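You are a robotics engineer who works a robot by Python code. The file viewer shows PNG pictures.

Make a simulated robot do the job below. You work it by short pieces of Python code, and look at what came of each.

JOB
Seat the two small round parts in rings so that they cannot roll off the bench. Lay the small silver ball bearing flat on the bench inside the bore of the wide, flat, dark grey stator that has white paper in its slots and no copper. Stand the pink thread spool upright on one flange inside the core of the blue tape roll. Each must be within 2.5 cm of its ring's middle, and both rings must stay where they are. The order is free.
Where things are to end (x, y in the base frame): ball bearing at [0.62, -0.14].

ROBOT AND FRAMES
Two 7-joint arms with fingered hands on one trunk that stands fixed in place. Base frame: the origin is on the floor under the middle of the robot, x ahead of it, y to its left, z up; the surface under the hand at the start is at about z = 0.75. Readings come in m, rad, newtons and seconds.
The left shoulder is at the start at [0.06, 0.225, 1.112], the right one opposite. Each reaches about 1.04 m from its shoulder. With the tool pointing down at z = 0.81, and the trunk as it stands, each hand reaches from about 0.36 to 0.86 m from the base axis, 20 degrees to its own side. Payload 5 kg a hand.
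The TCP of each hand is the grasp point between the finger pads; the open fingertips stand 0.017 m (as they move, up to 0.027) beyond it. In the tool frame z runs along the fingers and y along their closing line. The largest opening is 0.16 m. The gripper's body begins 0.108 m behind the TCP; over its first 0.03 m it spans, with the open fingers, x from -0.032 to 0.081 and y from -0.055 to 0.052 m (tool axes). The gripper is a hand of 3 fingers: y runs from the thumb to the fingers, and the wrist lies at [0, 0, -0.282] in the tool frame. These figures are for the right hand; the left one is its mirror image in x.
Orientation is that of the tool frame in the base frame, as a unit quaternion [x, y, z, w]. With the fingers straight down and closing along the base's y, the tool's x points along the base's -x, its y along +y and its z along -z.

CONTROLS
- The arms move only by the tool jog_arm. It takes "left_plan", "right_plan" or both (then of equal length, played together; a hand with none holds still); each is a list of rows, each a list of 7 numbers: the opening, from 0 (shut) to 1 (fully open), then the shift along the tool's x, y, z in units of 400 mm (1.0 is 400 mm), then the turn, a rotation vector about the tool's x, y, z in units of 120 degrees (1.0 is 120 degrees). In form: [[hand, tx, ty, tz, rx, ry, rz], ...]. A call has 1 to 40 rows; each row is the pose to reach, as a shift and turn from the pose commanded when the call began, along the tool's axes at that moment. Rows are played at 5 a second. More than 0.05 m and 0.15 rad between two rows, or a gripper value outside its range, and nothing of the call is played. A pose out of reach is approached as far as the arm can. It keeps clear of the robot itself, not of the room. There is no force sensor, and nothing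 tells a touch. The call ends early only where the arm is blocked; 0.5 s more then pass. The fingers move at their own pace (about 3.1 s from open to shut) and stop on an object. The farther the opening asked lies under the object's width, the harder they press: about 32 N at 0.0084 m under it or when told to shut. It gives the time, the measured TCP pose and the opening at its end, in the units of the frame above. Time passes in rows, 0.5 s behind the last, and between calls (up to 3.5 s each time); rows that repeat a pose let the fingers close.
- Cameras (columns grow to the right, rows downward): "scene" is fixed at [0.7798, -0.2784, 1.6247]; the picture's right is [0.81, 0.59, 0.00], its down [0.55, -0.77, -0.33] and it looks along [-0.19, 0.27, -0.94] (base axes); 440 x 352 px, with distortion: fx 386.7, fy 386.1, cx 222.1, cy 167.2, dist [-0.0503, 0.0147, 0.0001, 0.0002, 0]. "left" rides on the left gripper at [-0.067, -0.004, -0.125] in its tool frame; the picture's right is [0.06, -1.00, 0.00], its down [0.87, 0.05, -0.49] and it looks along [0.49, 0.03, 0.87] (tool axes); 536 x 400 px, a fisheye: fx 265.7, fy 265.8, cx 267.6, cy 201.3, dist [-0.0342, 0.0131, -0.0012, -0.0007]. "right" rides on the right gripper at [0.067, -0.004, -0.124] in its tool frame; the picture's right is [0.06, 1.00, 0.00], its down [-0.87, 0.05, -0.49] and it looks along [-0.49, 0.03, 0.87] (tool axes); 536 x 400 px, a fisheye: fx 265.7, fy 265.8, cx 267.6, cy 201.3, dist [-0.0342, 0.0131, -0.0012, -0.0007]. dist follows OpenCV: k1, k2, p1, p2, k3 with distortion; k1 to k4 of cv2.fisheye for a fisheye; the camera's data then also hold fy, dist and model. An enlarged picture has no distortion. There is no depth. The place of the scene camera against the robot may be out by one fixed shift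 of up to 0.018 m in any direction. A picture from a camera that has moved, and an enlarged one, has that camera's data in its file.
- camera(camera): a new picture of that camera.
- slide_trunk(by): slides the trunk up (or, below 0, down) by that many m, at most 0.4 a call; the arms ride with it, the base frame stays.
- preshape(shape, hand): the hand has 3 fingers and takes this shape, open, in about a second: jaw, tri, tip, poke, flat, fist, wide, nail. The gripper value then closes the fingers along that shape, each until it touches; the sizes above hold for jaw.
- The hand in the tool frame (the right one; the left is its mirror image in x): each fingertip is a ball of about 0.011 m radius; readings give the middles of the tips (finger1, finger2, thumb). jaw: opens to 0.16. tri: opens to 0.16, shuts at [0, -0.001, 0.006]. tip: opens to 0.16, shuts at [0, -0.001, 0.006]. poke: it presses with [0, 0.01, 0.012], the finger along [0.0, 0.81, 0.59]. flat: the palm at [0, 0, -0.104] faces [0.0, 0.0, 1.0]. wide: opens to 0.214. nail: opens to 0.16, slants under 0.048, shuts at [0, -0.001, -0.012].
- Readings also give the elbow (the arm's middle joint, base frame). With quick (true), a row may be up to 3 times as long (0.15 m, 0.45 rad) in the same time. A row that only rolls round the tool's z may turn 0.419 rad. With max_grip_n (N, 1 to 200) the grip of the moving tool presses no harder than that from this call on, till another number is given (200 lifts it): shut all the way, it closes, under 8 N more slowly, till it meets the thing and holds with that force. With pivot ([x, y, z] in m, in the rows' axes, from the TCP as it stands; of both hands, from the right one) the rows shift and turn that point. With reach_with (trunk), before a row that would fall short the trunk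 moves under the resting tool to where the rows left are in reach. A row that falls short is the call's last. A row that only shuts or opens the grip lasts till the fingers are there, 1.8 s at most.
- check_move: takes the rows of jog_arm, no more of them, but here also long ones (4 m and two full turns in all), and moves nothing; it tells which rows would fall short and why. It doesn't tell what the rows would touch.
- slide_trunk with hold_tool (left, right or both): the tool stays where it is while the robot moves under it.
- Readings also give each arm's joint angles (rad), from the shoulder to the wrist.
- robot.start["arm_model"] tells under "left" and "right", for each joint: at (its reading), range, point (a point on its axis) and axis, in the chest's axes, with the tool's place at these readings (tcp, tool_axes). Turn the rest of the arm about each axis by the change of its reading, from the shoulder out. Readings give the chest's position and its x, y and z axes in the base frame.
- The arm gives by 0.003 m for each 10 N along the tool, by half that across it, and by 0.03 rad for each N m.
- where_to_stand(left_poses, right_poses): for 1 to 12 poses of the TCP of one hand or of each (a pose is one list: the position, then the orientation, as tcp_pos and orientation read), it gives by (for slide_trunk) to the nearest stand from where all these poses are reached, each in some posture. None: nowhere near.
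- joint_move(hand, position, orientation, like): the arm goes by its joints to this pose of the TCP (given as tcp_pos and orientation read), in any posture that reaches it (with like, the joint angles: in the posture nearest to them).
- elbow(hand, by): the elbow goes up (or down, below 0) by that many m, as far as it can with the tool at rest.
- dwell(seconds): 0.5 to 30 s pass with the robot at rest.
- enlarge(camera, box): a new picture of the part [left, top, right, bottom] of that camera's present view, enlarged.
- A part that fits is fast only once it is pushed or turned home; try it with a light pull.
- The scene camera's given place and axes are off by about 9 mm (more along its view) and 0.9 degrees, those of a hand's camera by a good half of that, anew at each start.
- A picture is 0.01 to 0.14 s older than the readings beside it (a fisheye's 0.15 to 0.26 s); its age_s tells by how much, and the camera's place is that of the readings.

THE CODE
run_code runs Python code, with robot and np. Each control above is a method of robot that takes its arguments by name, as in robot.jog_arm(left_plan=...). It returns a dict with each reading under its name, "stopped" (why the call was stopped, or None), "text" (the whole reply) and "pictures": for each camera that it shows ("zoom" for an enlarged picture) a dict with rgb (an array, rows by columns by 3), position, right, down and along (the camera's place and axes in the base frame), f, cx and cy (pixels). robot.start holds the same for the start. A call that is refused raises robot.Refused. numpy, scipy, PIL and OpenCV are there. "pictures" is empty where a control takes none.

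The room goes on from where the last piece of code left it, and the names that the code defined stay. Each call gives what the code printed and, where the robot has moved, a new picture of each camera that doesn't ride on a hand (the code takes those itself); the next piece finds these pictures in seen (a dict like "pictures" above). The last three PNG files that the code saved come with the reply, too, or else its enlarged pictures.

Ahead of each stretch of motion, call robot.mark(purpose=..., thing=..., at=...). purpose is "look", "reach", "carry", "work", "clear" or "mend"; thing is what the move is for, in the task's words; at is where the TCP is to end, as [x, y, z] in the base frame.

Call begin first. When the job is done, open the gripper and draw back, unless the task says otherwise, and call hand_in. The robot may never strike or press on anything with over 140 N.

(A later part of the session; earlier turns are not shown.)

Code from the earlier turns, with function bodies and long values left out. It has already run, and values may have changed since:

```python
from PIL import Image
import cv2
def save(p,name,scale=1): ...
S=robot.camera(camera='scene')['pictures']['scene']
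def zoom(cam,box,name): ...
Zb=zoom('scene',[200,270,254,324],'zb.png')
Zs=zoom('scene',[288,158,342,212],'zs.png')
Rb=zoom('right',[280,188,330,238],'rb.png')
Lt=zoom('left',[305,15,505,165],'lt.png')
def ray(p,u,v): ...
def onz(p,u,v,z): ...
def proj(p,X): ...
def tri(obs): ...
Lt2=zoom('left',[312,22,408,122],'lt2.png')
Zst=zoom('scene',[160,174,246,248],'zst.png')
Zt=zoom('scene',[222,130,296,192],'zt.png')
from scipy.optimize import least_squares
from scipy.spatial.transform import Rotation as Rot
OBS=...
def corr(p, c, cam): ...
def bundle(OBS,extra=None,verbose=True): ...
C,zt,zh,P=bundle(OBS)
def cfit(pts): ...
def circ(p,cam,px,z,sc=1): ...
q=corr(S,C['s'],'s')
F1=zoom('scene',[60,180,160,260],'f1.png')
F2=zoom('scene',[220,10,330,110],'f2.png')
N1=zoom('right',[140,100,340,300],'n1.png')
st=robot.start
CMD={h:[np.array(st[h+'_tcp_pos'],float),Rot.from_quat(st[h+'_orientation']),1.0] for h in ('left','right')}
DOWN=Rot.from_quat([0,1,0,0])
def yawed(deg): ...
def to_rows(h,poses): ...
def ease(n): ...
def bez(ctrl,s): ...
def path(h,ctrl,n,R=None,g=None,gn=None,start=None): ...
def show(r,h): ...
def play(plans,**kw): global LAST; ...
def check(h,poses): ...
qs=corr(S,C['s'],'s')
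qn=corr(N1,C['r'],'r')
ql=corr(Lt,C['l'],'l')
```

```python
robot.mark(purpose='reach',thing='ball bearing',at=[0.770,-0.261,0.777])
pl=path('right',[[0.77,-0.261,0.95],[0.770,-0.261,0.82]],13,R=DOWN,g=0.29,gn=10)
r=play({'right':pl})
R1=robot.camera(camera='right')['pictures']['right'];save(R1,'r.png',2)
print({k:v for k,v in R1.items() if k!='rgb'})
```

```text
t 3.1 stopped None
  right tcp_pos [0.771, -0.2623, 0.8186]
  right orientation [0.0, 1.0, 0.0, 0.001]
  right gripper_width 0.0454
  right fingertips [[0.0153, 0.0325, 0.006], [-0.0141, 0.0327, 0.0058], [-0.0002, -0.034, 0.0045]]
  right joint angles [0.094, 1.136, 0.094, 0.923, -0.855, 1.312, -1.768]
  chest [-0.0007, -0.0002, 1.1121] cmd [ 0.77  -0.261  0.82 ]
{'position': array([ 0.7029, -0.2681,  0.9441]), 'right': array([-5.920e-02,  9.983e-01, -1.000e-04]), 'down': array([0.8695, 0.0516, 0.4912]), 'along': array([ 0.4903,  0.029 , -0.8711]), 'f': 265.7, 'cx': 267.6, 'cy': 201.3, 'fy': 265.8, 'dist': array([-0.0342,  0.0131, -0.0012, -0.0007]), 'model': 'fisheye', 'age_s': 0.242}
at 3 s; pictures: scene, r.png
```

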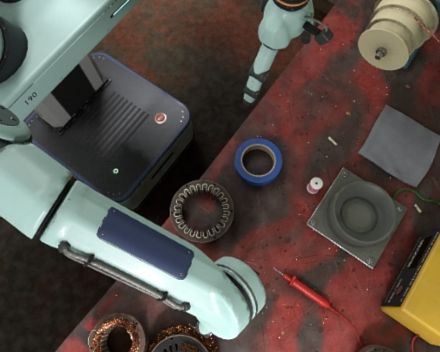

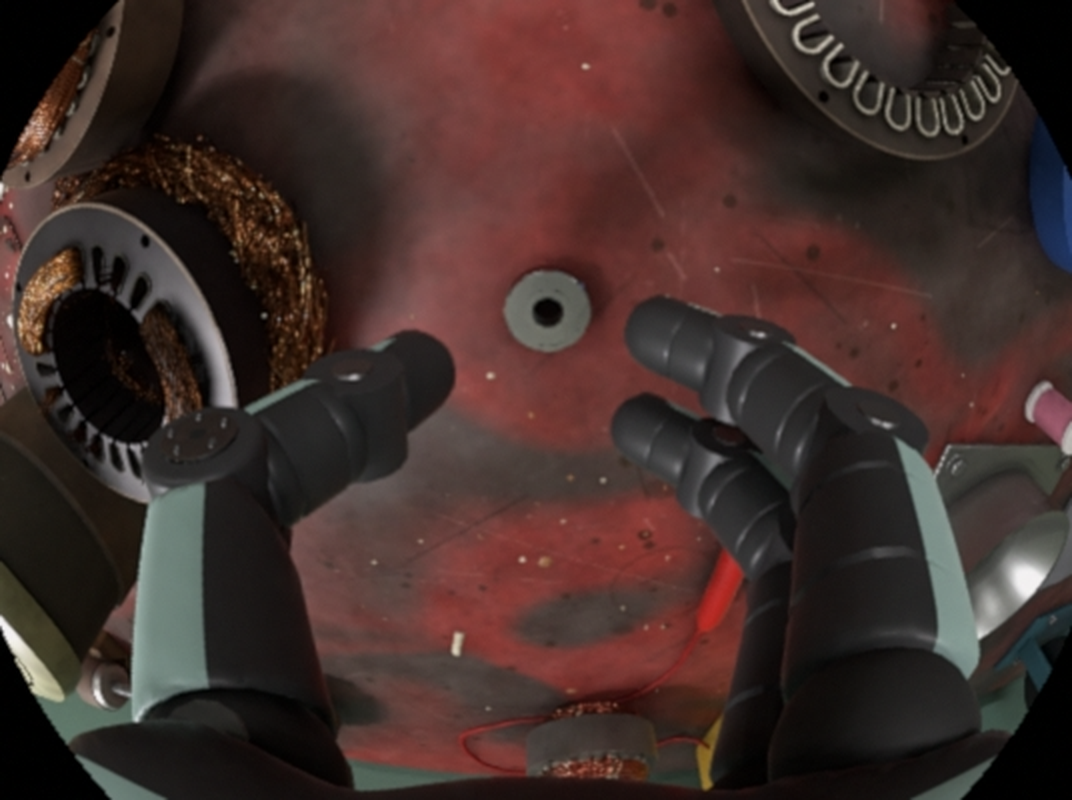

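```python
R1b=zoom('right',[235,118,315,198],'r1b.png')
R1f=zoom('right',[295,120,485,310],'r1f.png');save(R1f,'r1f.png',1.5)
R1t=zoom('right',[60,130,250,320],'r1t.png');save(R1t,'r1t.png',1.5)
```

```text
r1b.png (536, 536, 3) {'position': array([ 0.7029, -0.2681,  0.9441]), 'right': array([-5.920e-02,  9.983e-01, -1.000e-04]), 'down': array([0.8695, 0.0516, 0.4912]), 'along': array([ 0.4903,  0.029 , -0.8711]), 'f': 1692.7, 'cx': 217.8, 'cy': 557.0, 'age_s': 0.242}
r1f.png (536, 536, 3) {'position': array([ 0.7029, -0.2681,  0.9441]), 'right': array([-5.920e-02,  9.983e-01, -1.000e-04]), 'down': array([0.8695, 0.0516, 0.4912]), 'along': array([ 0.4903,  0.029 , -0.8711]), 'f': 484.3, 'cx': -50.4, 'cy': 226.2, 'age_s': 0.242}
r1t.png (536, 536, 3) {'position': array([ 0.7029, -0.2681,  0.9441]), 'right': array([-5.920e-02,  9.983e-01, -1.000e-04]), 'down': array([0.8695, 0.0516, 0.4912]), 'along': array([ 0.4903,  0.029 , -0.8711]), 'f': 500.4, 'cx': 569.1, 'cy': 196.0, 'age_s': 0.242}
at 3 s; pictures: r1b.png, r1f.png, r1t.png
```

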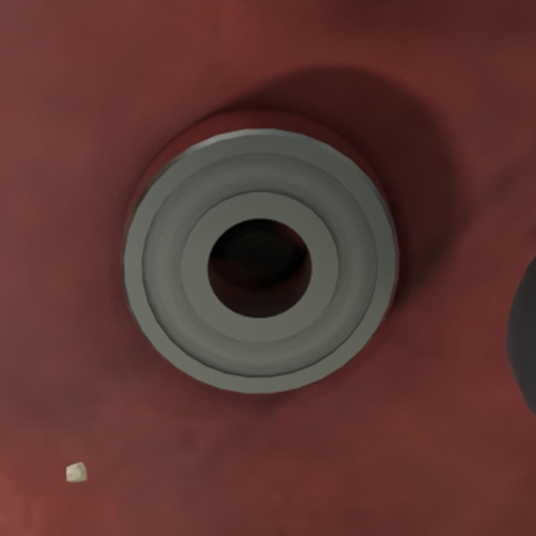

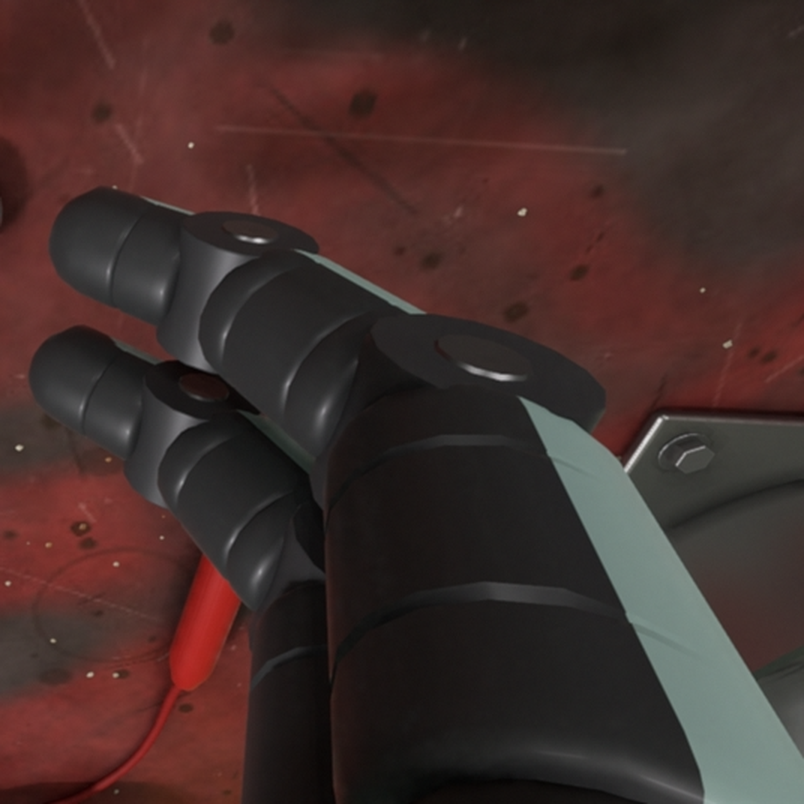

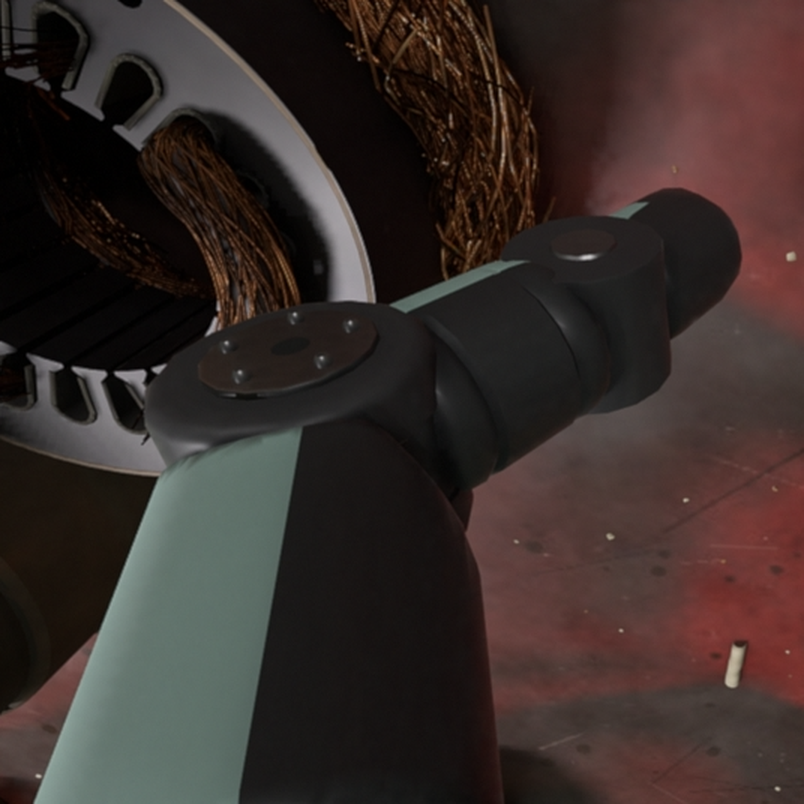

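```python
OBS['bear'].append(('r',R1b,259.5,268))
OBS['t1'].append(('r',R1b,77,472))
OBS['t2'].append(('r',R1f,191/1.5,145/1.5))
OBS['t3'].append(('r',R1,531/2,414/2))
C,zt,zh,P=bundle(OBS)
print('bearing',circ(R1b,'r',[(123.5,265),(260,129),(398,265),(260,393)],P['bear'][2]), 'bore',circ(R1b,'r',[(207.5,268),(260,218.5),(312,268),(260,317.5)],P['bear'][2]))
def toolpt(p,cam,r,h,u,v,x):
    q=corr(p,C[cam],cam);o,d=ray(q,u,v)
    Rt=Rot.from_quat(r[h+'_orientation']);o=Rt.inv().apply(o-np.array(r[h+'_tcp_pos']));d=Rt.inv().apply(d)
    return (o+d*(x-o[0])/d[0]).round(4)
for x in (0.026,0.028,0.030):
    print(x,'f1 DIP',toolpt(R1f,'r',r,'right',250/1.5,232/1.5,x),'PIP',toolpt(R1f,'r',r,'right',484/1.5,357/1.5,x+.001),'DIP out',toolpt(R1f,'r',r,'right',318/1.5,246/1.5,x-.001))
    print(x-.03,'f2 DIP',toolpt(R1f,'r',r,'right',203/1.5,386/1.5,x-.03))
    print(x-.014,'th DIP',toolpt(R1t,'r',r,'right',584/1.5,245/1.5,x-.014),'PIP',toolpt(R1t,'r',r,'right',289/1.5,346/1.5,x-.012),'DIP out',toolpt(R1t,'r',r,'right',502/1.5,256/1.5,x-.015))
def overlay(p,cam,r,h,name,sc=1.5,extra=[]):
    q=corr(p,C[cam],cam);im=cv2.resize(p['rgb'],None,fx=sc,fy=sc,interpolation=cv2.INTER_CUBIC).copy()
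    Rt=Rot.from_quat(r[h+'_orientation'])
    for t in r[h+'_fingertips']:
        c=Rt.apply(t)+r[h+'_tcp_pos'];d=c-q['position'];D=np.linalg.norm(d);d/=D
        a=np.cross(d,[0,1,0]);a/=np.linalg.norm(a);b=np.cross(d,a)
        th=np.linspace(0,2*np.pi,60)
        pts=proj(q,c+0.011*(np.outer(np.cos(th),a)+np.outer(np.sin(th),b)))*sc
        cv2.polylines(im,[pts.round().astype(np.int32)],True,(0,255,0),1)
    for c,rad in extra:
        th=np.linspace(0,2*np.pi,80)
        pts=proj(q,np.array(c)+rad*np.c_[np.cos(th),np.sin(th),0*th])*sc
        cv2.polylines(im,[pts.round().astype(np.int32)],True,(255,255,0),1)
    Image.fromarray(im).save(name)
overlay(R1f,'r',r,'right','r1f.png');overlay(R1t,'r',r,'right','r1t.png')
```

```text
cost 531.2677063178015 n 119 max 11.708820025633216 zt 0.79721619539052 zh 0.8221382339847473
s [-0.004  -0.0075  0.044   0.0178 -0.0013 -0.0032]
l [ 0.0168  0.0058 -0.0018 -0.0023  0.0262 -0.0084]
r [ 0.0147  0.0043  0.0083 -0.0313  0.0212  0.0157]
hA [ 0.5647 -0.1139  0.8218]
hB [ 0.6088 -0.0772  0.8221]
hC [ 0.6703 -0.1014  0.8223]
hD [ 0.6743 -0.1652  0.8225]
hE [ 0.5745 -0.1768  0.8219]
bear [ 0.761  -0.2427  0.8068]
spool [0.7782 0.0452 0.8342]
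t1 [ 0.7875 -0.2586  0.796 ]
t2 [ 0.7505 -0.198   0.8   ]
t3 [ 0.8036 -0.2437  0.7981]
t4 [ 0.7655 -0.2886  0.7967]
t5 [0.7191 0.0048 0.7973]
t6 [0.6927 0.0726 0.7978]
t7 [0.6141 0.0763 0.798 ]
t8 [0.6206 0.0798 0.7981]
t9 [ 0.6319 -0.1269  0.7977]
sd zt 0.0023332161124048245 sd pts [0.00223117 0.00219706 0.00236156]
bearing (array([ 0.7614, -0.243 ]), np.float64(0.0229), 9e-05) bore (array([ 0.7616, -0.2431]), np.float64(0.0087), 1e-05)
0.026 f1 DIP [ 0.026   0.0569 -0.0318] PIP [ 0.027   0.0661 -0.0637] DIP out [ 0.025   0.0659 -0.0332]
-0.004 f2 DIP [-0.004   0.0611 -0.0241]
0.011999999999999999 th DIP [ 0.012  -0.0223 -0.0286] PIP [ 0.014  -0.0438 -0.0565] DIP out [ 0.011  -0.0326 -0.0307]
0.028 f1 DIP [ 0.028   0.0542 -0.0369] PIP [ 0.029   0.0627 -0.067 ] DIP out [ 0.027   0.0627 -0.0381]
-0.0019999999999999983 f2 DIP [-0.002   0.0595 -0.0271]
0.014 th DIP [ 0.014  -0.021  -0.0323] PIP [ 0.016  -0.0415 -0.0592] DIP out [ 0.013  -0.0309 -0.0343]
0.03 f1 DIP [ 0.03    0.0515 -0.042 ] PIP [ 0.031   0.0594 -0.0704] DIP out [ 0.029   0.0596 -0.0429]
0.0 f2 DIP [ 0.      0.0579 -0.0301]
0.016 th DIP [ 0.016  -0.0197 -0.0361] PIP [ 0.018  -0.0392 -0.0619] DIP out [ 0.015  -0.0292 -0.0379]
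at 3 s; pictures: r1f.png, r1t.png
```

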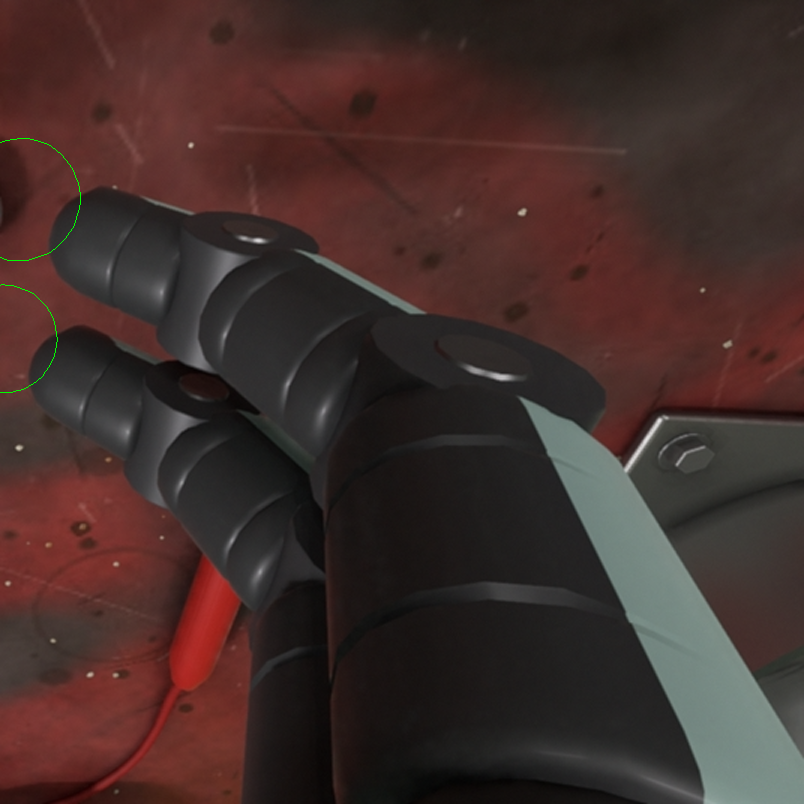

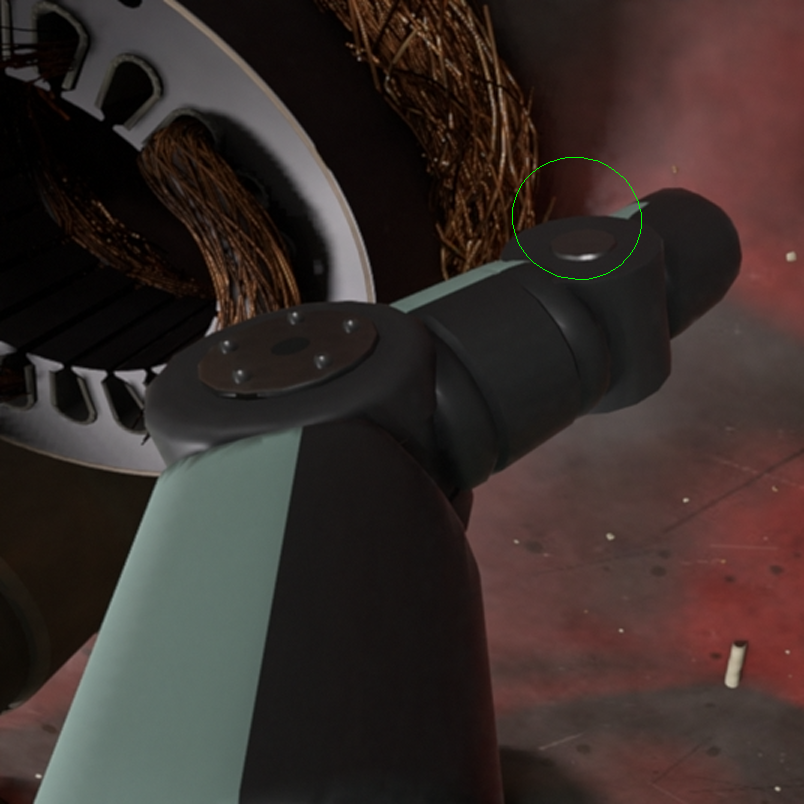

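```python
OB0={k:[o for o in v if not any(o[1] is z for z in (R1b,R1f,R1))] for k,v in OBS.items()}
C,zt,zh,P=bundle(OB0,verbose=False)
for n in ('bear','t1','t2','t3'):
    cam,p,u,v=OBS[n][-1]
    print(n,proj(corr(p,C['r'],'r'),P[n]).round(1),(u,v),onz(corr(p,C['r'],'r'),u,v,P[n][2]).round(4),P[n].round(4))
overlay(R1f,'r',r,'right','r1f.png');overlay(R1t,'r',r,'right','r1t.png')
```

```text
bear [[265.5 263.8]] (259.5, 268) [ 0.7705 -0.2607  0.7627] [ 0.77   -0.2601  0.7627]
t1 [[ 81.5 472.5]] (77, 472) [ 0.8022 -0.2818  0.7536] [ 0.8022 -0.2812  0.7536]
t2 [[ 78.7 124.4]] (127.33333333333333, 96.66666666666667) [ 0.751  -0.1959  0.7536] [ 0.7632 -0.2131  0.7536]
t3 [[267.  207.9]] (265.5, 207.0) [ 0.8191 -0.2648  0.7538] [ 0.8199 -0.2635  0.7538]
at 3 s; pictures: r1f.png, r1t.png
```

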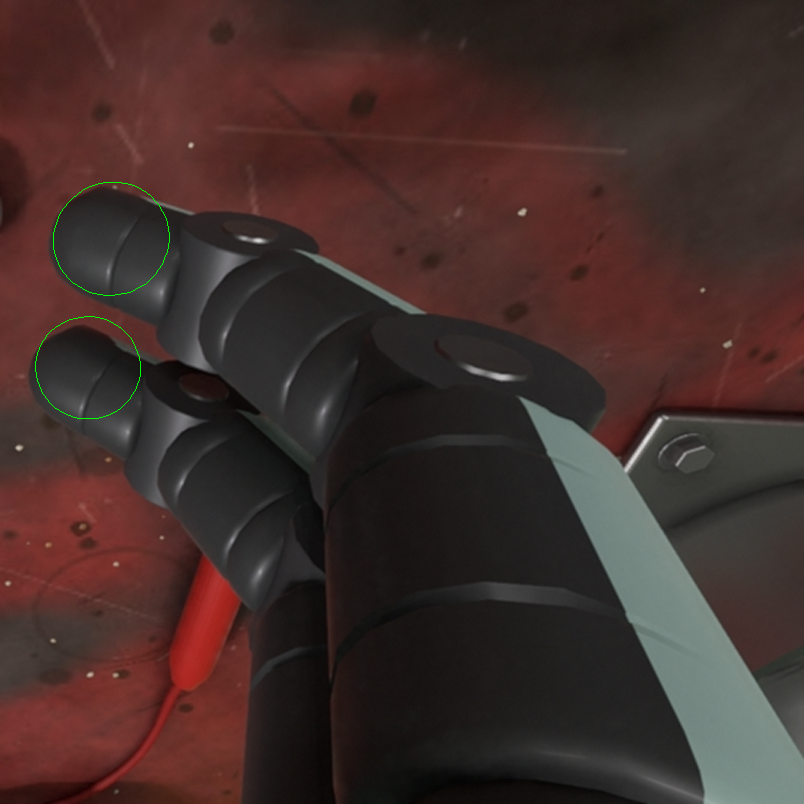

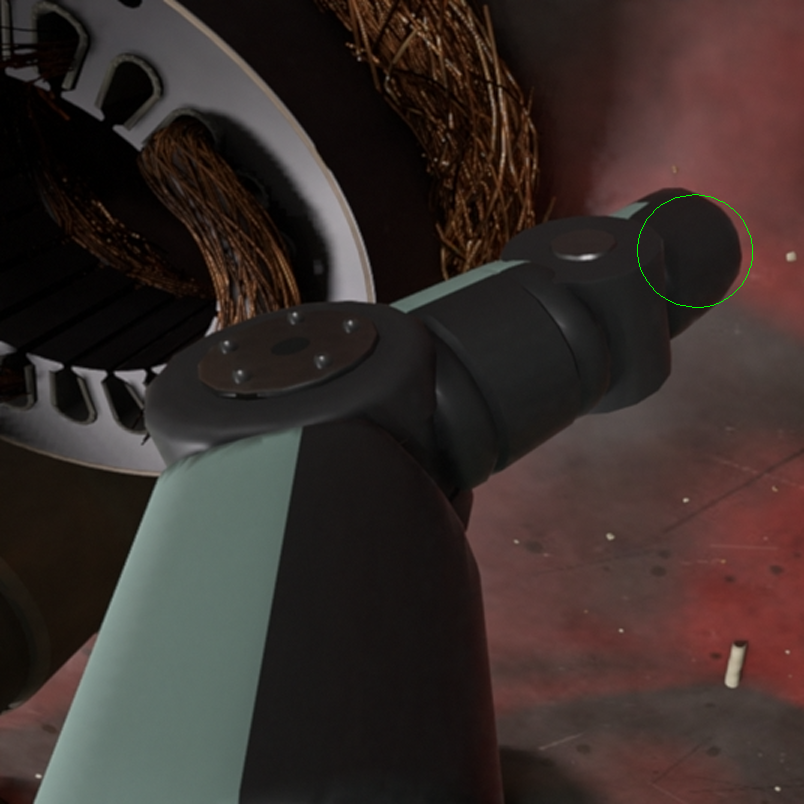

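```python
OBS['t2'][-1]=('r',R1f,114/1.5,187/1.5)
def bundle(OBS,tips=[],verbose=True,extra=None):
    names=list(OBS)
    key=lambda cam,p:(cam,)+tuple(np.round(p['position'],4))
    views=sorted({key(c,p) for n in names for c,p,_,_ in OBS[n] if c!='s'})
    nv=len(views)
    X0=np.array([tri([(p,u,v) for _,p,u,v in OBS[n]])[0] for n in names])
    def unpack(x):
        return {'s':x[0:6],'l':x[6:12],'r':x[12:18]},x[18],x[19],dict(zip(views,x[20:20+6*nv].reshape(-1,6))),dict(zip(names,x[20+6*nv:].reshape(-1,3)))
    def res(x):
        C,zt,zh,V,P=unpack(x);r=[];cache={}
        for n in names:
            for cam,p,u,v in OBS[n]:
                if id(p) not in cache: cache[id(p)]=corr(p,C[cam]+(V[key(cam,p)] if cam!='s' else 0),cam)
                r+=list((proj(cache[id(p)],P[n])[0]-[u,v])/1.0)
            if n[0]=='t': r.append((P[n][2]-zt-0.0005)/0.0007)
            if n[0]=='h': r.append((P[n][2]-zh)/0.0005)
        for cam,p,u,v,X in tips:
            r+=list((proj(corr(p,C[cam],cam),X)[0]-[u,v])/4.0)
        r+=list(C['s'][:3]/0.010)+list(C['s'][3:]/0.009)
        for k in 'lr': r+=list(C[k][:3]/0.003)+list(C[k][3:]/0.0055)
        for k in views: r+=list(V[k][:3]/0.0005)+list(V[k][3:]/0.0015)
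        r.append((zt-0.75)/0.01)
        if extra: r+=extra(C,zt,zh,P)
        return np.array(r)
    s=least_squares(res,np.r_[np.zeros(18),0.75,0.78,np.zeros(6*nv),X0.ravel()],x_scale=0.01)
    C,zt,zh,V,P=unpack(s.x)
    if verbose:
        print('cost',s.cost,'n',len(s.fun),'max',np.abs(s.fun).max(),'zt',zt,'zh',zh)
        for k in C: print(k,C[k].round(4))
        for n in P: 
            if n[0] not in 'th': print(n,P[n].round(4))
        print('stator',cfit([P[k] for k in P if k[0]=='h']))
        cov=np.linalg.inv(s.jac.T@s.jac); print('sd zt',np.sqrt(cov[18,18]),'sd pts',np.sqrt(np.diag(cov))[20+6*nv:].reshape(-1,3).mean(0))
    return C,zt,zh,P
r1=r
def tipw(r,h,i): return Rot.from_quat(r[h+'_orientation']).apply(r[h+'_fingertips'][i])+r[h+'_tcp_pos']
TIPS=[('r',R1f,106/1.5,243/1.5,tipw(r1,'right',0)),('r',R1f,80/1.5,376/1.5,tipw(r1,'right',1)),('r',R1t,684/1.5,246/1.5,tipw(r1,'right',2))]
OBS['hC'].append(('r',R1,965/2,140/2));OBS['hD'].append(('r',R1,823/2,96/2))
C,zt,zh,P=bundle(OBS,TIPS)
print('bearing',circ(R1b,'r',[(123.5,265),(260,129),(398,265),(260,393)],P['bear'][2]), 'bore',circ(R1b,'r',[(207.5,268),(260,218.5),(312,268),(260,317.5)],P['bear'][2]))
for x in (0.026,0.028,0.030):
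    print(x,'f1 DIP',toolpt(R1f,'r',r,'right',250/1.5,232/1.5,x),'PIP',toolpt(R1f,'r',r,'right',484/1.5,357/1.5,x+.001),'DIP out',toolpt(R1f,'r',r,'right',318/1.5,246/1.5,x-.001))
    print(x-.03,'f2 DIP',toolpt(R1f,'r',r,'right',203/1.5,386/1.5,x-.03))
    print(x-.014,'th DIP',toolpt(R1t,'r',r,'right',584/1.5,245/1.5,x-.014),'PIP',toolpt(R1t,'r',r,'right',289/1.5,346/1.5,x-.012),'DIP out',toolpt(R1t,'r',r,'right',502/1.5,256/1.5,x-.015))
```

```text
cost 12.371783142269587 n 147 max 1.2536086963371706 zt 0.7503290156457788 zh 0.7783144231375164
s [-0.0017 -0.0113 -0.0035  0.0037 -0.0033  0.0069]
l [-0.0017 -0.0012  0.0036 -0.0041  0.0051 -0.0065]
r [ 0.0011  0.0019 -0.0001 -0.0024 -0.0069  0.0048]
bear [ 0.771  -0.2593  0.7599]
spool [0.7949 0.0579 0.7944]
stator (array([ 0.6178, -0.1416]), np.float64(0.1347), 0.0001)
sd zt 0.002043710473662636 sd pts [0.00132664 0.00115972 0.00206699]
bearing (array([ 0.7708, -0.2593]), np.float64(0.0316), 5e-05) bore (array([ 0.7711, -0.2593]), np.float64(0.0119), 2e-05)
0.026 f1 DIP [ 0.026   0.0504 -0.0144] PIP [ 0.027   0.0614 -0.055 ] DIP out [ 0.025   0.0609 -0.0166]
-0.004 f2 DIP [-0.004   0.0498 -0.0145]
0.011999999999999999 th DIP [ 0.012  -0.0454 -0.0185] PIP [ 0.014  -0.069  -0.0527] DIP out [ 0.011  -0.0572 -0.0217]
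0.028 f1 DIP [ 0.028   0.0476 -0.02  ] PIP [ 0.029   0.058  -0.0586] DIP out [ 0.027   0.0577 -0.0219]
-0.0019999999999999983 f2 DIP [-0.002   0.0483 -0.0177]
0.014 th DIP [ 0.014  -0.0439 -0.0225] PIP [ 0.016  -0.0665 -0.0555] DIP out [ 0.013  -0.0553 -0.0255]
0.03 f1 DIP [ 0.03    0.0449 -0.0255] PIP [ 0.031   0.0546 -0.0623] DIP out [ 0.029   0.0546 -0.0273]
0.0 f2 DIP [ 0.      0.0467 -0.0209]
0.016 th DIP [ 0.016  -0.0424 -0.0265] PIP [ 0.018  -0.0641 -0.0584] DIP out [ 0.015  -0.0534 -0.0293]
at 3 s; pictures: none, as the robot has not moved
```

```python
robot.mark(purpose='reach',thing='ball bearing',at=[0.771,-0.261,0.769])
tgt=CMD['right'][0]+np.array([0,0.0014,-0.0495])
r2=play({'right':path('right',[tgt],6)})
R2=robot.camera(camera='right')['pictures']['right'];save(R2,'r.png',2)
R2b=zoom('right',[195,130,355,290],'r2b.png')
overlay(R2b,'r',r2,'right','r2b.png',extra=[(P['bear'],0.016)])
```

```text
t 4.8 stopped None
  right tcp_pos [0.771, -0.26, 0.7691]
  right orientation [0.0, 1.0, 0.0, 0.001]
  right gripper_width 0.0468
  right fingertips [[0.0152, 0.0334, 0.0064], [-0.0154, 0.0339, 0.0061], [0.0004, -0.0345, 0.0048]]
  right joint angles [0.113, 1.211, 0.091, 0.904, -0.846, 1.241, -1.737]
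  chest [-0.0006, -0.0001, 1.1121] cmd [ 0.77   -0.2596  0.7705]
r2b.png (536, 536, 3) {'position': array([ 0.7028, -0.265 ,  0.8928]), 'right': array([-6.190e-02,  9.981e-01,  9.000e-04]), 'down': array([0.8703, 0.0535, 0.4897]), 'along': array([ 0.4887,  0.031 , -0.8719]), 'f': 822.2, 'cx': 241.3, 'cy': 236.7, 'age_s': 0.25}
at 5 s; pictures: scene, r.png, r2b.png
```

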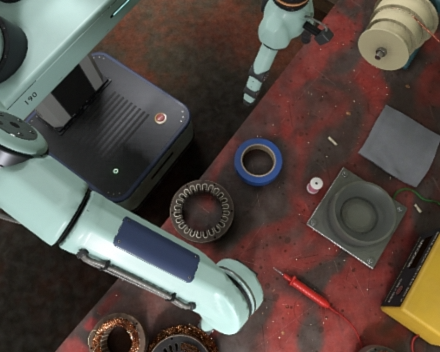

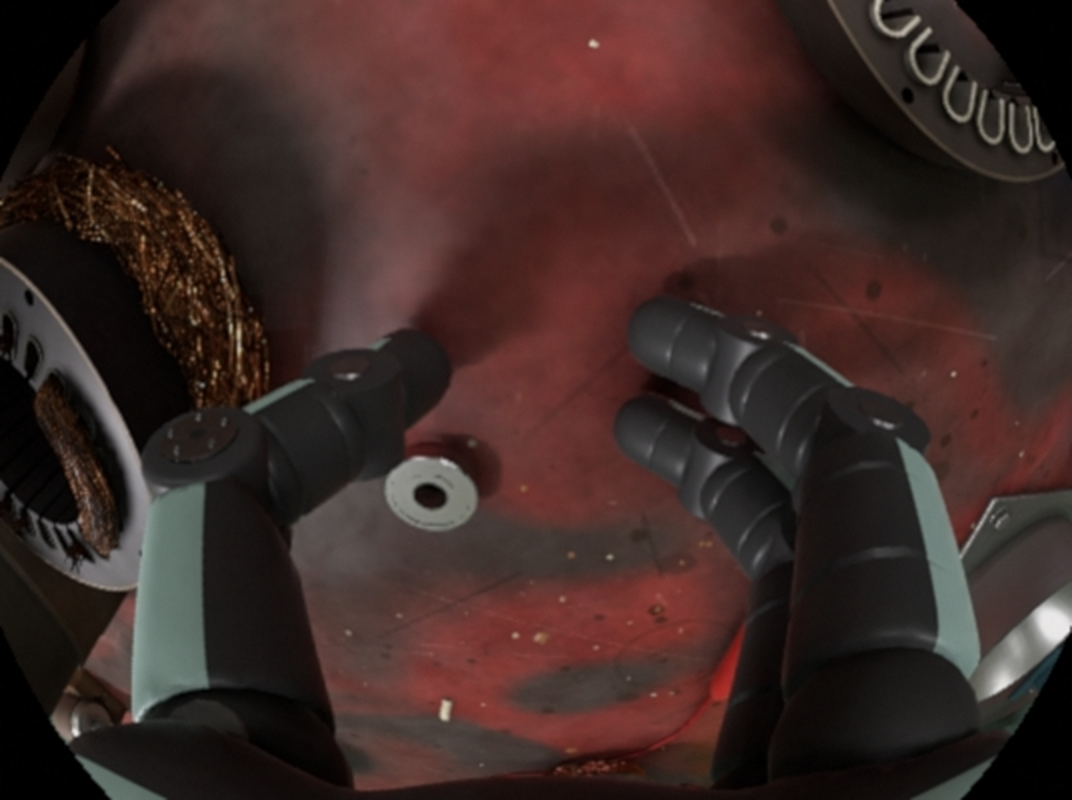

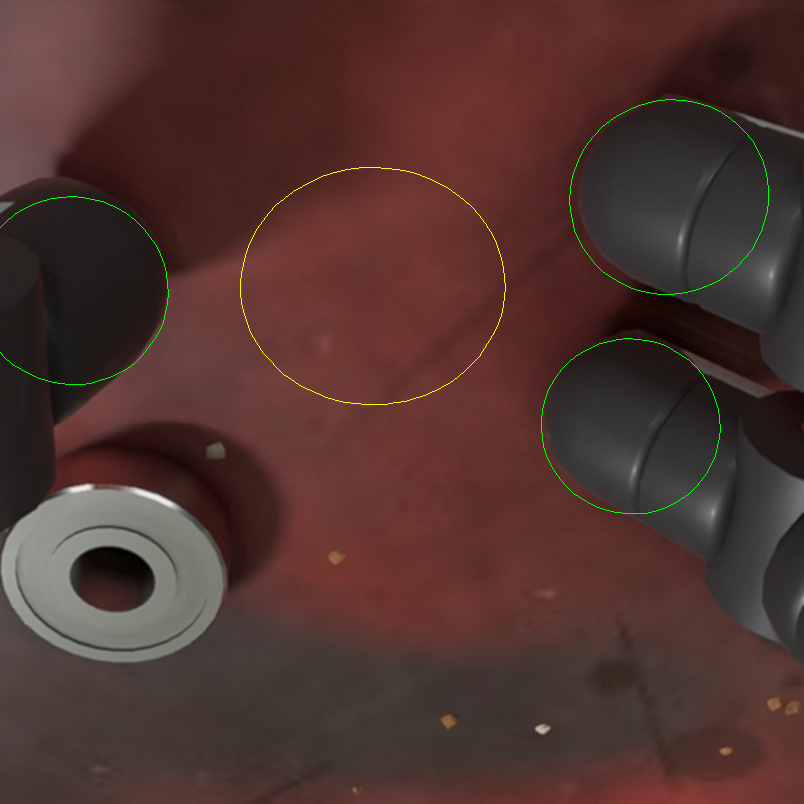

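```python
R2c=zoom('right',[175,205,255,285],'r2c.png')
R2w=zoom('right',[0,60,300,360],'r2w.png');save(R2w,'r2w.png',1.5)
S2=robot.camera(camera='scene')['pictures']['scene'];save(S2,'s.png',3)
q=corr(R2b,C['r'],'r')
print('new bearing',circ(R2b,'r',[(2,565),(105,486),(227,585),(122,662)],0.7595,1.5),circ(R2b,'r',[(70,577),(110,546),(155,581),(114,612)],0.7595,1.5))
print('t1',onz(q,216/1.5,451/1.5,zt),P['t1'],'t3',onz(q,336/1.5,557/1.5,zt),P['t3'])
```

```text
r2c.png (536, 536, 3) {'position': array([ 0.7028, -0.265 ,  0.8928]), 'right': array([-6.190e-02,  9.981e-01,  9.000e-04]), 'down': array([0.8703, 0.0535, 0.4897]), 'along': array([ 0.4887,  0.031 , -0.8719]), 'f': 1613.5, 'cx': 612.6, 'cy': -20.4, 'age_s': 0.25}
r2w.png (536, 536, 3) {'position': array([ 0.7028, -0.265 ,  0.8928]), 'right': array([-6.190e-02,  9.981e-01,  9.000e-04]), 'down': array([0.8703, 0.0535, 0.4897]), 'along': array([ 0.4887,  0.031 , -0.8719]), 'f': 125.0, 'cx': 267.8, 'cy': 267.8, 'age_s': 0.25}
new bearing (array([ 0.8177, -0.2925]), np.float64(0.0313), 3e-05) (array([ 0.818 , -0.2929]), np.float64(0.0118), 0.0)
t1 [ 0.80180855 -0.27935719  0.75032902] [ 0.80311428 -0.28057881  0.75069088] t3 [ 0.81960259 -0.26177691  0.75032902] [ 0.82091873 -0.26283601  0.75094166]
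at 5 s; pictures: r2c.png, r2w.png, s.png
```

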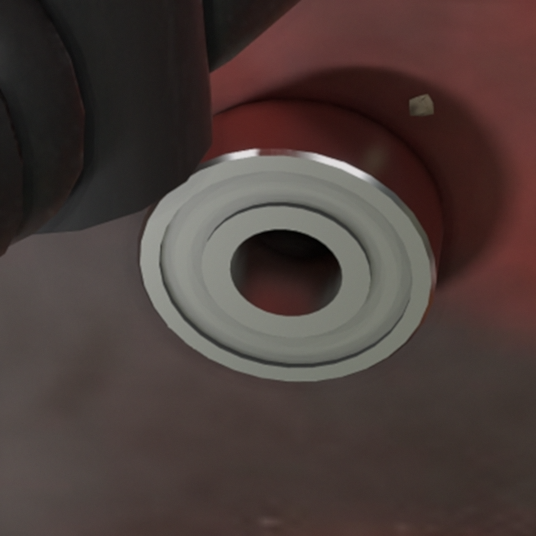

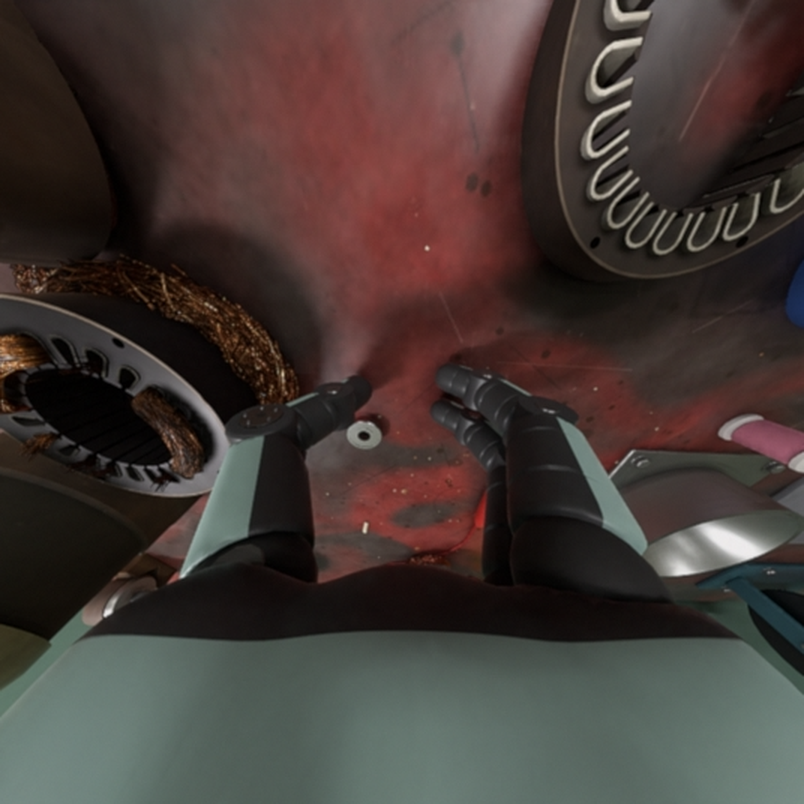

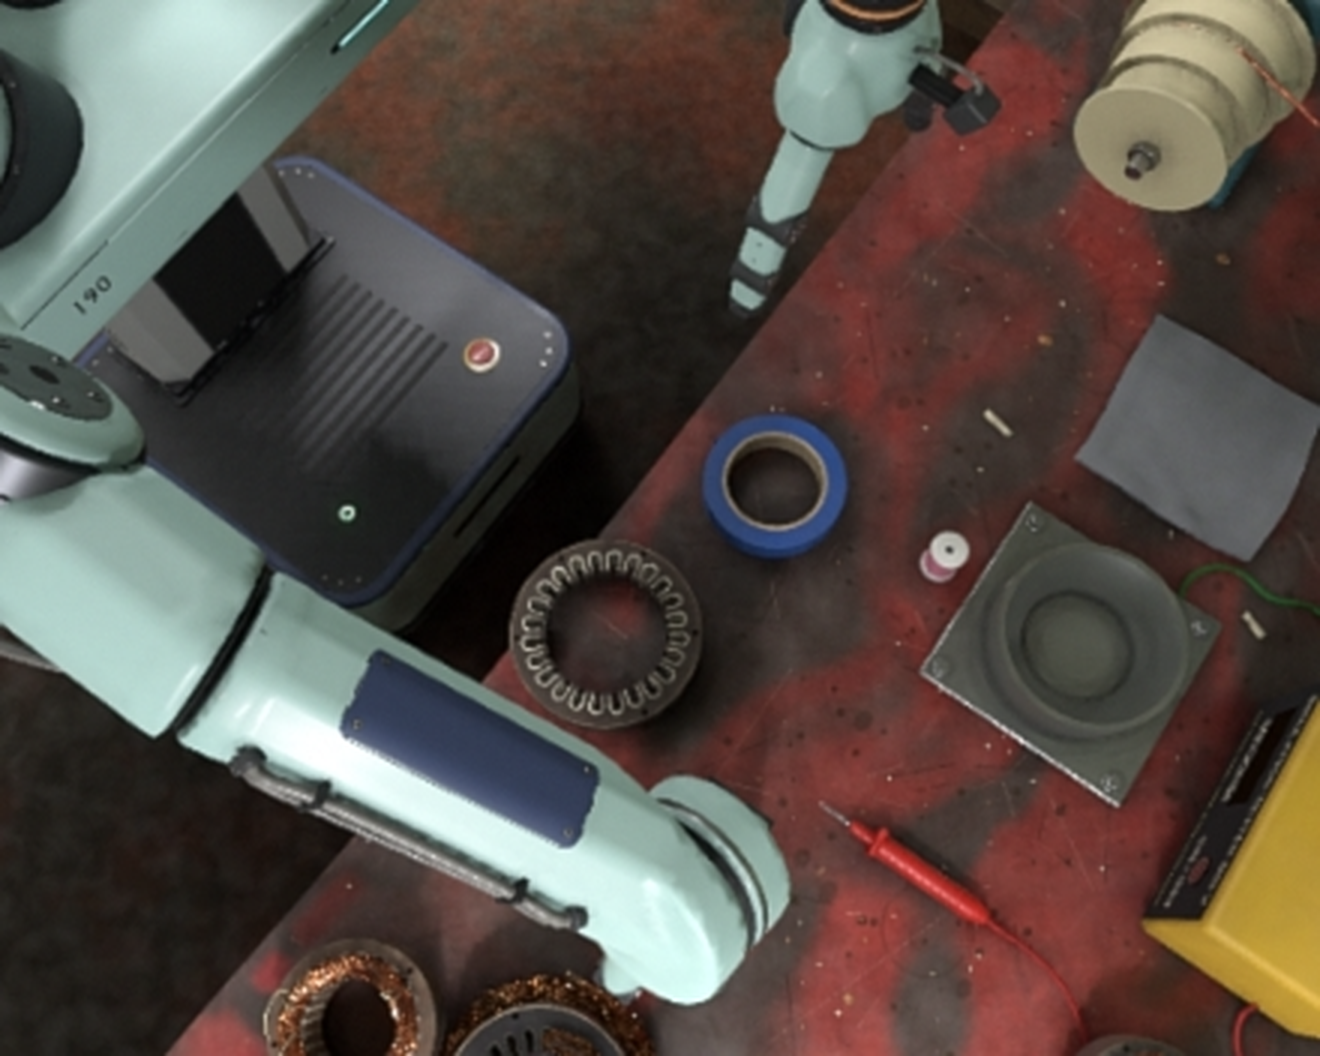

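```python
OBS['t1'].append(('r',R2b,216/1.5,451/1.5));OBS['t3'].append(('r',R2b,336/1.5,557/1.5))
OBS['hD'].append(('r',R2,908/2,95/2))
OBS['t10']=[('r',R1,585/2,67/2),('r',R2,594/2,43.5/2),('r',N1,692.5/1.5,283/1.5)]
OBS['t11']=[('r',R2b,542.5/1.5,729/1.5),('r',Rb,341.5,524)]
OBS['t12']=[('r',R2b,448.5/1.5,721/1.5),('r',Rb,285,519)]
TIPS+= [('r',R2b,672/1.5,197/1.5,tipw(r2,'right',0)),('r',R2b,632/1.5,424/1.5,tipw(r2,'right',1))]
C,zt,zh,P=bundle(OBS,TIPS)
bz=zt+0.0097
print('new bearing',circ(R2c,'r',[(139,257),(265,150),(436,275),(300,381)],bz),circ(R2c,'r',[(230,268),(283,229),(343,276),(290,316)],bz))
q=corr(R2b,C['r'],'r')
print('t1',onz(q,216/1.5,451/1.5,zt),P['t1'],'t3',onz(q,336/1.5,557/1.5,zt),P['t3'])
qw=corr(R2w,C['r'],'r');qn=corr(N1,C['r'],'r')
print('dark stator holes',tri([(qw,118/1.5,343/1.5),(qn,396/1.5,422/1.5),(corr(R1,C['r'],'r'),145/2,242/2)]))
for z in (.81,.815,.82): print(z,cfit([onz(qn,u/1.5,v/1.5,z) for u,v in [(186,480),(310,384),(456,500),(330,603)]]))
Y=yawed(30)
check('right',[([.79,-.275,.80],yawed(15),.29),([.818,-.294,.79],Y,.29),([.818,-.294,.769],Y,.29),([.818,-.294,.82],Y,.29),([.618,-.143,.82],Y,.3),([.618,-.143,.775],Y,.3)])
```

```text
cost 15.092718971955534 n 180 max 1.3101141777895993 zt 0.7490218206440515 zh 0.7772311294971975
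s [-0.0011 -0.0118 -0.0041  0.0035 -0.0038  0.0067]
l [-0.0026 -0.0011  0.0039 -0.0044  0.0048 -0.007 ]
r [ 0.0006  0.0022  0.     -0.0011 -0.0059  0.0045]
bear [ 0.7711 -0.2591  0.7586]
spool [0.795  0.0588 0.7933]
stator (array([ 0.6175, -0.1411]), np.float64(0.135), 0.0001)
sd zt 0.0016578363550529811 sd pts [0.00111323 0.00090549 0.00172405]
new bearing (array([ 0.8183, -0.2931]), np.float64(0.0316), 2e-05) (array([ 0.8187, -0.2932]), np.float64(0.012), 3e-05)
t1 [ 0.80275571 -0.27975361  0.74902182] [ 0.80329065 -0.28035492  0.74932122] t3 [ 0.82067064 -0.26201772  0.74902182] [ 0.82108798 -0.26254133  0.74950761]
dark stator holes (array([ 0.7296, -0.3882,  0.8103]), [0.0007, 0.0003, 0.0008])
0.81 (array([ 0.7761, -0.4239]), np.float64(0.1276), 0.00023)
0.815 (array([ 0.7724, -0.4227]), np.float64(0.1258), 0.00023)
0.82 (array([ 0.7688, -0.4216]), np.float64(0.1241), 0.00023)
right hand would fall short: row 2, 3, 4 (row 2: the arm is stretched; short by 0.003 m and 0.017 rad; another posture of the arm reaches the last pose; with reach_with the robot looks for a place from which the rows are in reach)
right fingertips at the last pose, as now bent (base frame): [[0.588, -0.122, 0.769], [0.614, -0.107, 0.769], [0.636, -0.174, 0.77]]
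at 5 s; pictures: scene
```

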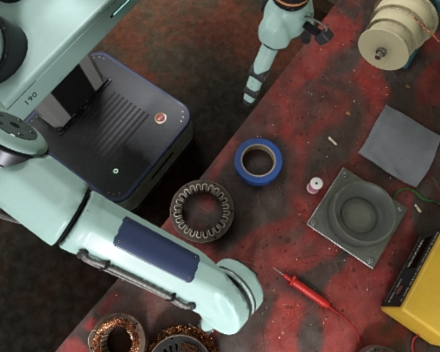

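```python
def leaned(yaw,lean): return yawed(yaw)*Rot.from_euler('y',lean,degrees=True)
for lean in (-3,-4):
    Y=leaned(30,lean);print(lean,'z axis',Y.apply([0,0,1]).round(3),'wrist dist',np.linalg.norm(np.array([.8185,-.2942,.7695])+Y.apply([0,0,-.282])-[.0593,-.225,1.112]))
    check('right',[([.79,-.275,.80],leaned(15,lean/2),.29),([.8185,-.2942,.79],Y,.29),([.8185,-.2942,.767],Y,.29),([.8185,-.2942,.82],Y,.29),([.618,-.143,.82],Y,.3),([.618,-.143,.775],Y,.3)])
```

```text
-3 z axis [ 0.045  0.026 -0.999] wrist dist 0.7528029116477191
every row is in reach
right fingertips at the last pose, as now bent (base frame): [[0.589, -0.121, 0.768], [0.615, -0.106, 0.77], [0.636, -0.174, 0.77]]
-4 z axis [ 0.06   0.035 -0.998] wrist dist 0.7488645248900725
every row is in reach
right fingertips at the last pose, as now bent (base frame): [[0.589, -0.121, 0.768], [0.615, -0.106, 0.77], [0.636, -0.174, 0.77]]
at 5 s; pictures: scene
```

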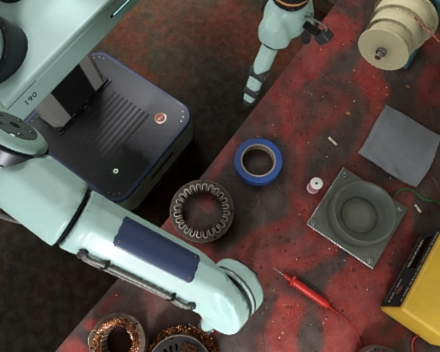

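```python
def sm(t,a,b):
    s=np.clip((t-a)/(b-a),0,1);return s*s*(3-2*s)
YB=leaned(30,-3.5)
def hop(h,tgt,R,ztop,n,up=(0,.35),xy=(.1,.72),dn=(.58,1),g=None):
    p0,R0_,g0=CMD[h];rv=(R0_.inv()*R).as_rotvec();out=[];tgt=np.array(tgt,float);g=g0 if g is None else g
    for t in np.arange(1,n+1)/n:
        e=sm(t,*xy);p=p0+(tgt-p0)*e
        p[2]=p0[2]+(ztop-p0[2])*sm(t,*up)+(tgt[2]-ztop)*sm(t,*dn)
        out.append((p,R0_*Rot.from_rotvec(rv*e),g0+(g-g0)*e))
    return out
pl=hop('right',[.8185,-.2942,.7705],YB,0.802,12)
B=np.array([.819,-.2937]);mn=[]
for p,R,g in pl:
    tips=[R.apply(t)+p for t in r2['right_fingertips']]
    cl=min(np.hypot(max(0,np.linalg.norm(t[:2]-B)-.016),max(0,t[2]-.759))-.011 for t in tips)
    pip=[R.apply([x,-.069,-.053])+p for x in (-.016,.016)]
    cs=min(np.hypot(max(0,np.linalg.norm(t[:2]-[.776,-.424])-.064),max(0,t[2]-.812))-.016 for t in pip)
    mn.append((round(cl,4),round(cs,4)))
print(mn)
assert min(m[0] for m in mn)>0.004 and min(m[1] for m in mn)>0.004
robot.mark(purpose='mend',thing='ball bearing',at=[0.8195,-0.295,0.769])
r3=play({'right':pl})
R3=robot.camera(camera='right')['pictures']['right'];save(R3,'r.png',2)
R3b=zoom('right',[195,110,355,270],'r3b.png')
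overlay(R3b,'r',r3,'right','r3b.png',extra=[([.819,-.2937,.7587],0.016)])
```

```text
[(np.float64(0.0242), np.float64(0.0197)), (np.float64(0.0268), np.float64(0.0248)), (np.float64(0.0289), np.float64(0.0286)), (np.float64(0.0294), np.float64(0.0301)), (np.float64(0.0276), np.float64(0.0284)), (np.float64(0.0277), np.float64(0.0283)), (np.float64(0.0291), np.float64(0.0293)), (np.float64(0.0279), np.float64(0.0276)), (np.float64(0.0209), np.float64(0.0214)), (np.float64(0.0146), np.float64(0.0143)), (np.float64(0.0102), np.float64(0.0094)), (np.float64(0.0089), np.float64(0.0078))]
t 7.5 stopped None
  right tcp_pos [0.819, -0.2959, 0.7697]
  right orientation [-0.257, 0.966, 0.011, 0.028]
  right gripper_width 0.0469
  right fingertips [[0.0152, 0.0334, 0.0064], [-0.0154, 0.0339, 0.0061], [0.0004, -0.0345, 0.0048]]
  right joint angles [0.162, 1.386, 0.152, 0.485, -0.902, 1.438, -2.494]
  chest [-0.0007, -0.0001, 1.1121] cmd [ 0.8185 -0.2942  0.7705]
r3b.png (536, 536, 3) {'position': array([ 0.7566, -0.3364,  0.8893]), 'right': array([-0.5504,  0.8348,  0.0013]), 'down': array([0.7019, 0.4619, 0.5422]), 'along': array([ 0.4522,  0.2994, -0.8402]), 'f': 820.3, 'cx': 241.1, 'cy': 308.3, 'age_s': 0.239}
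at 8 s; pictures: scene, r.png, r3b.png
```

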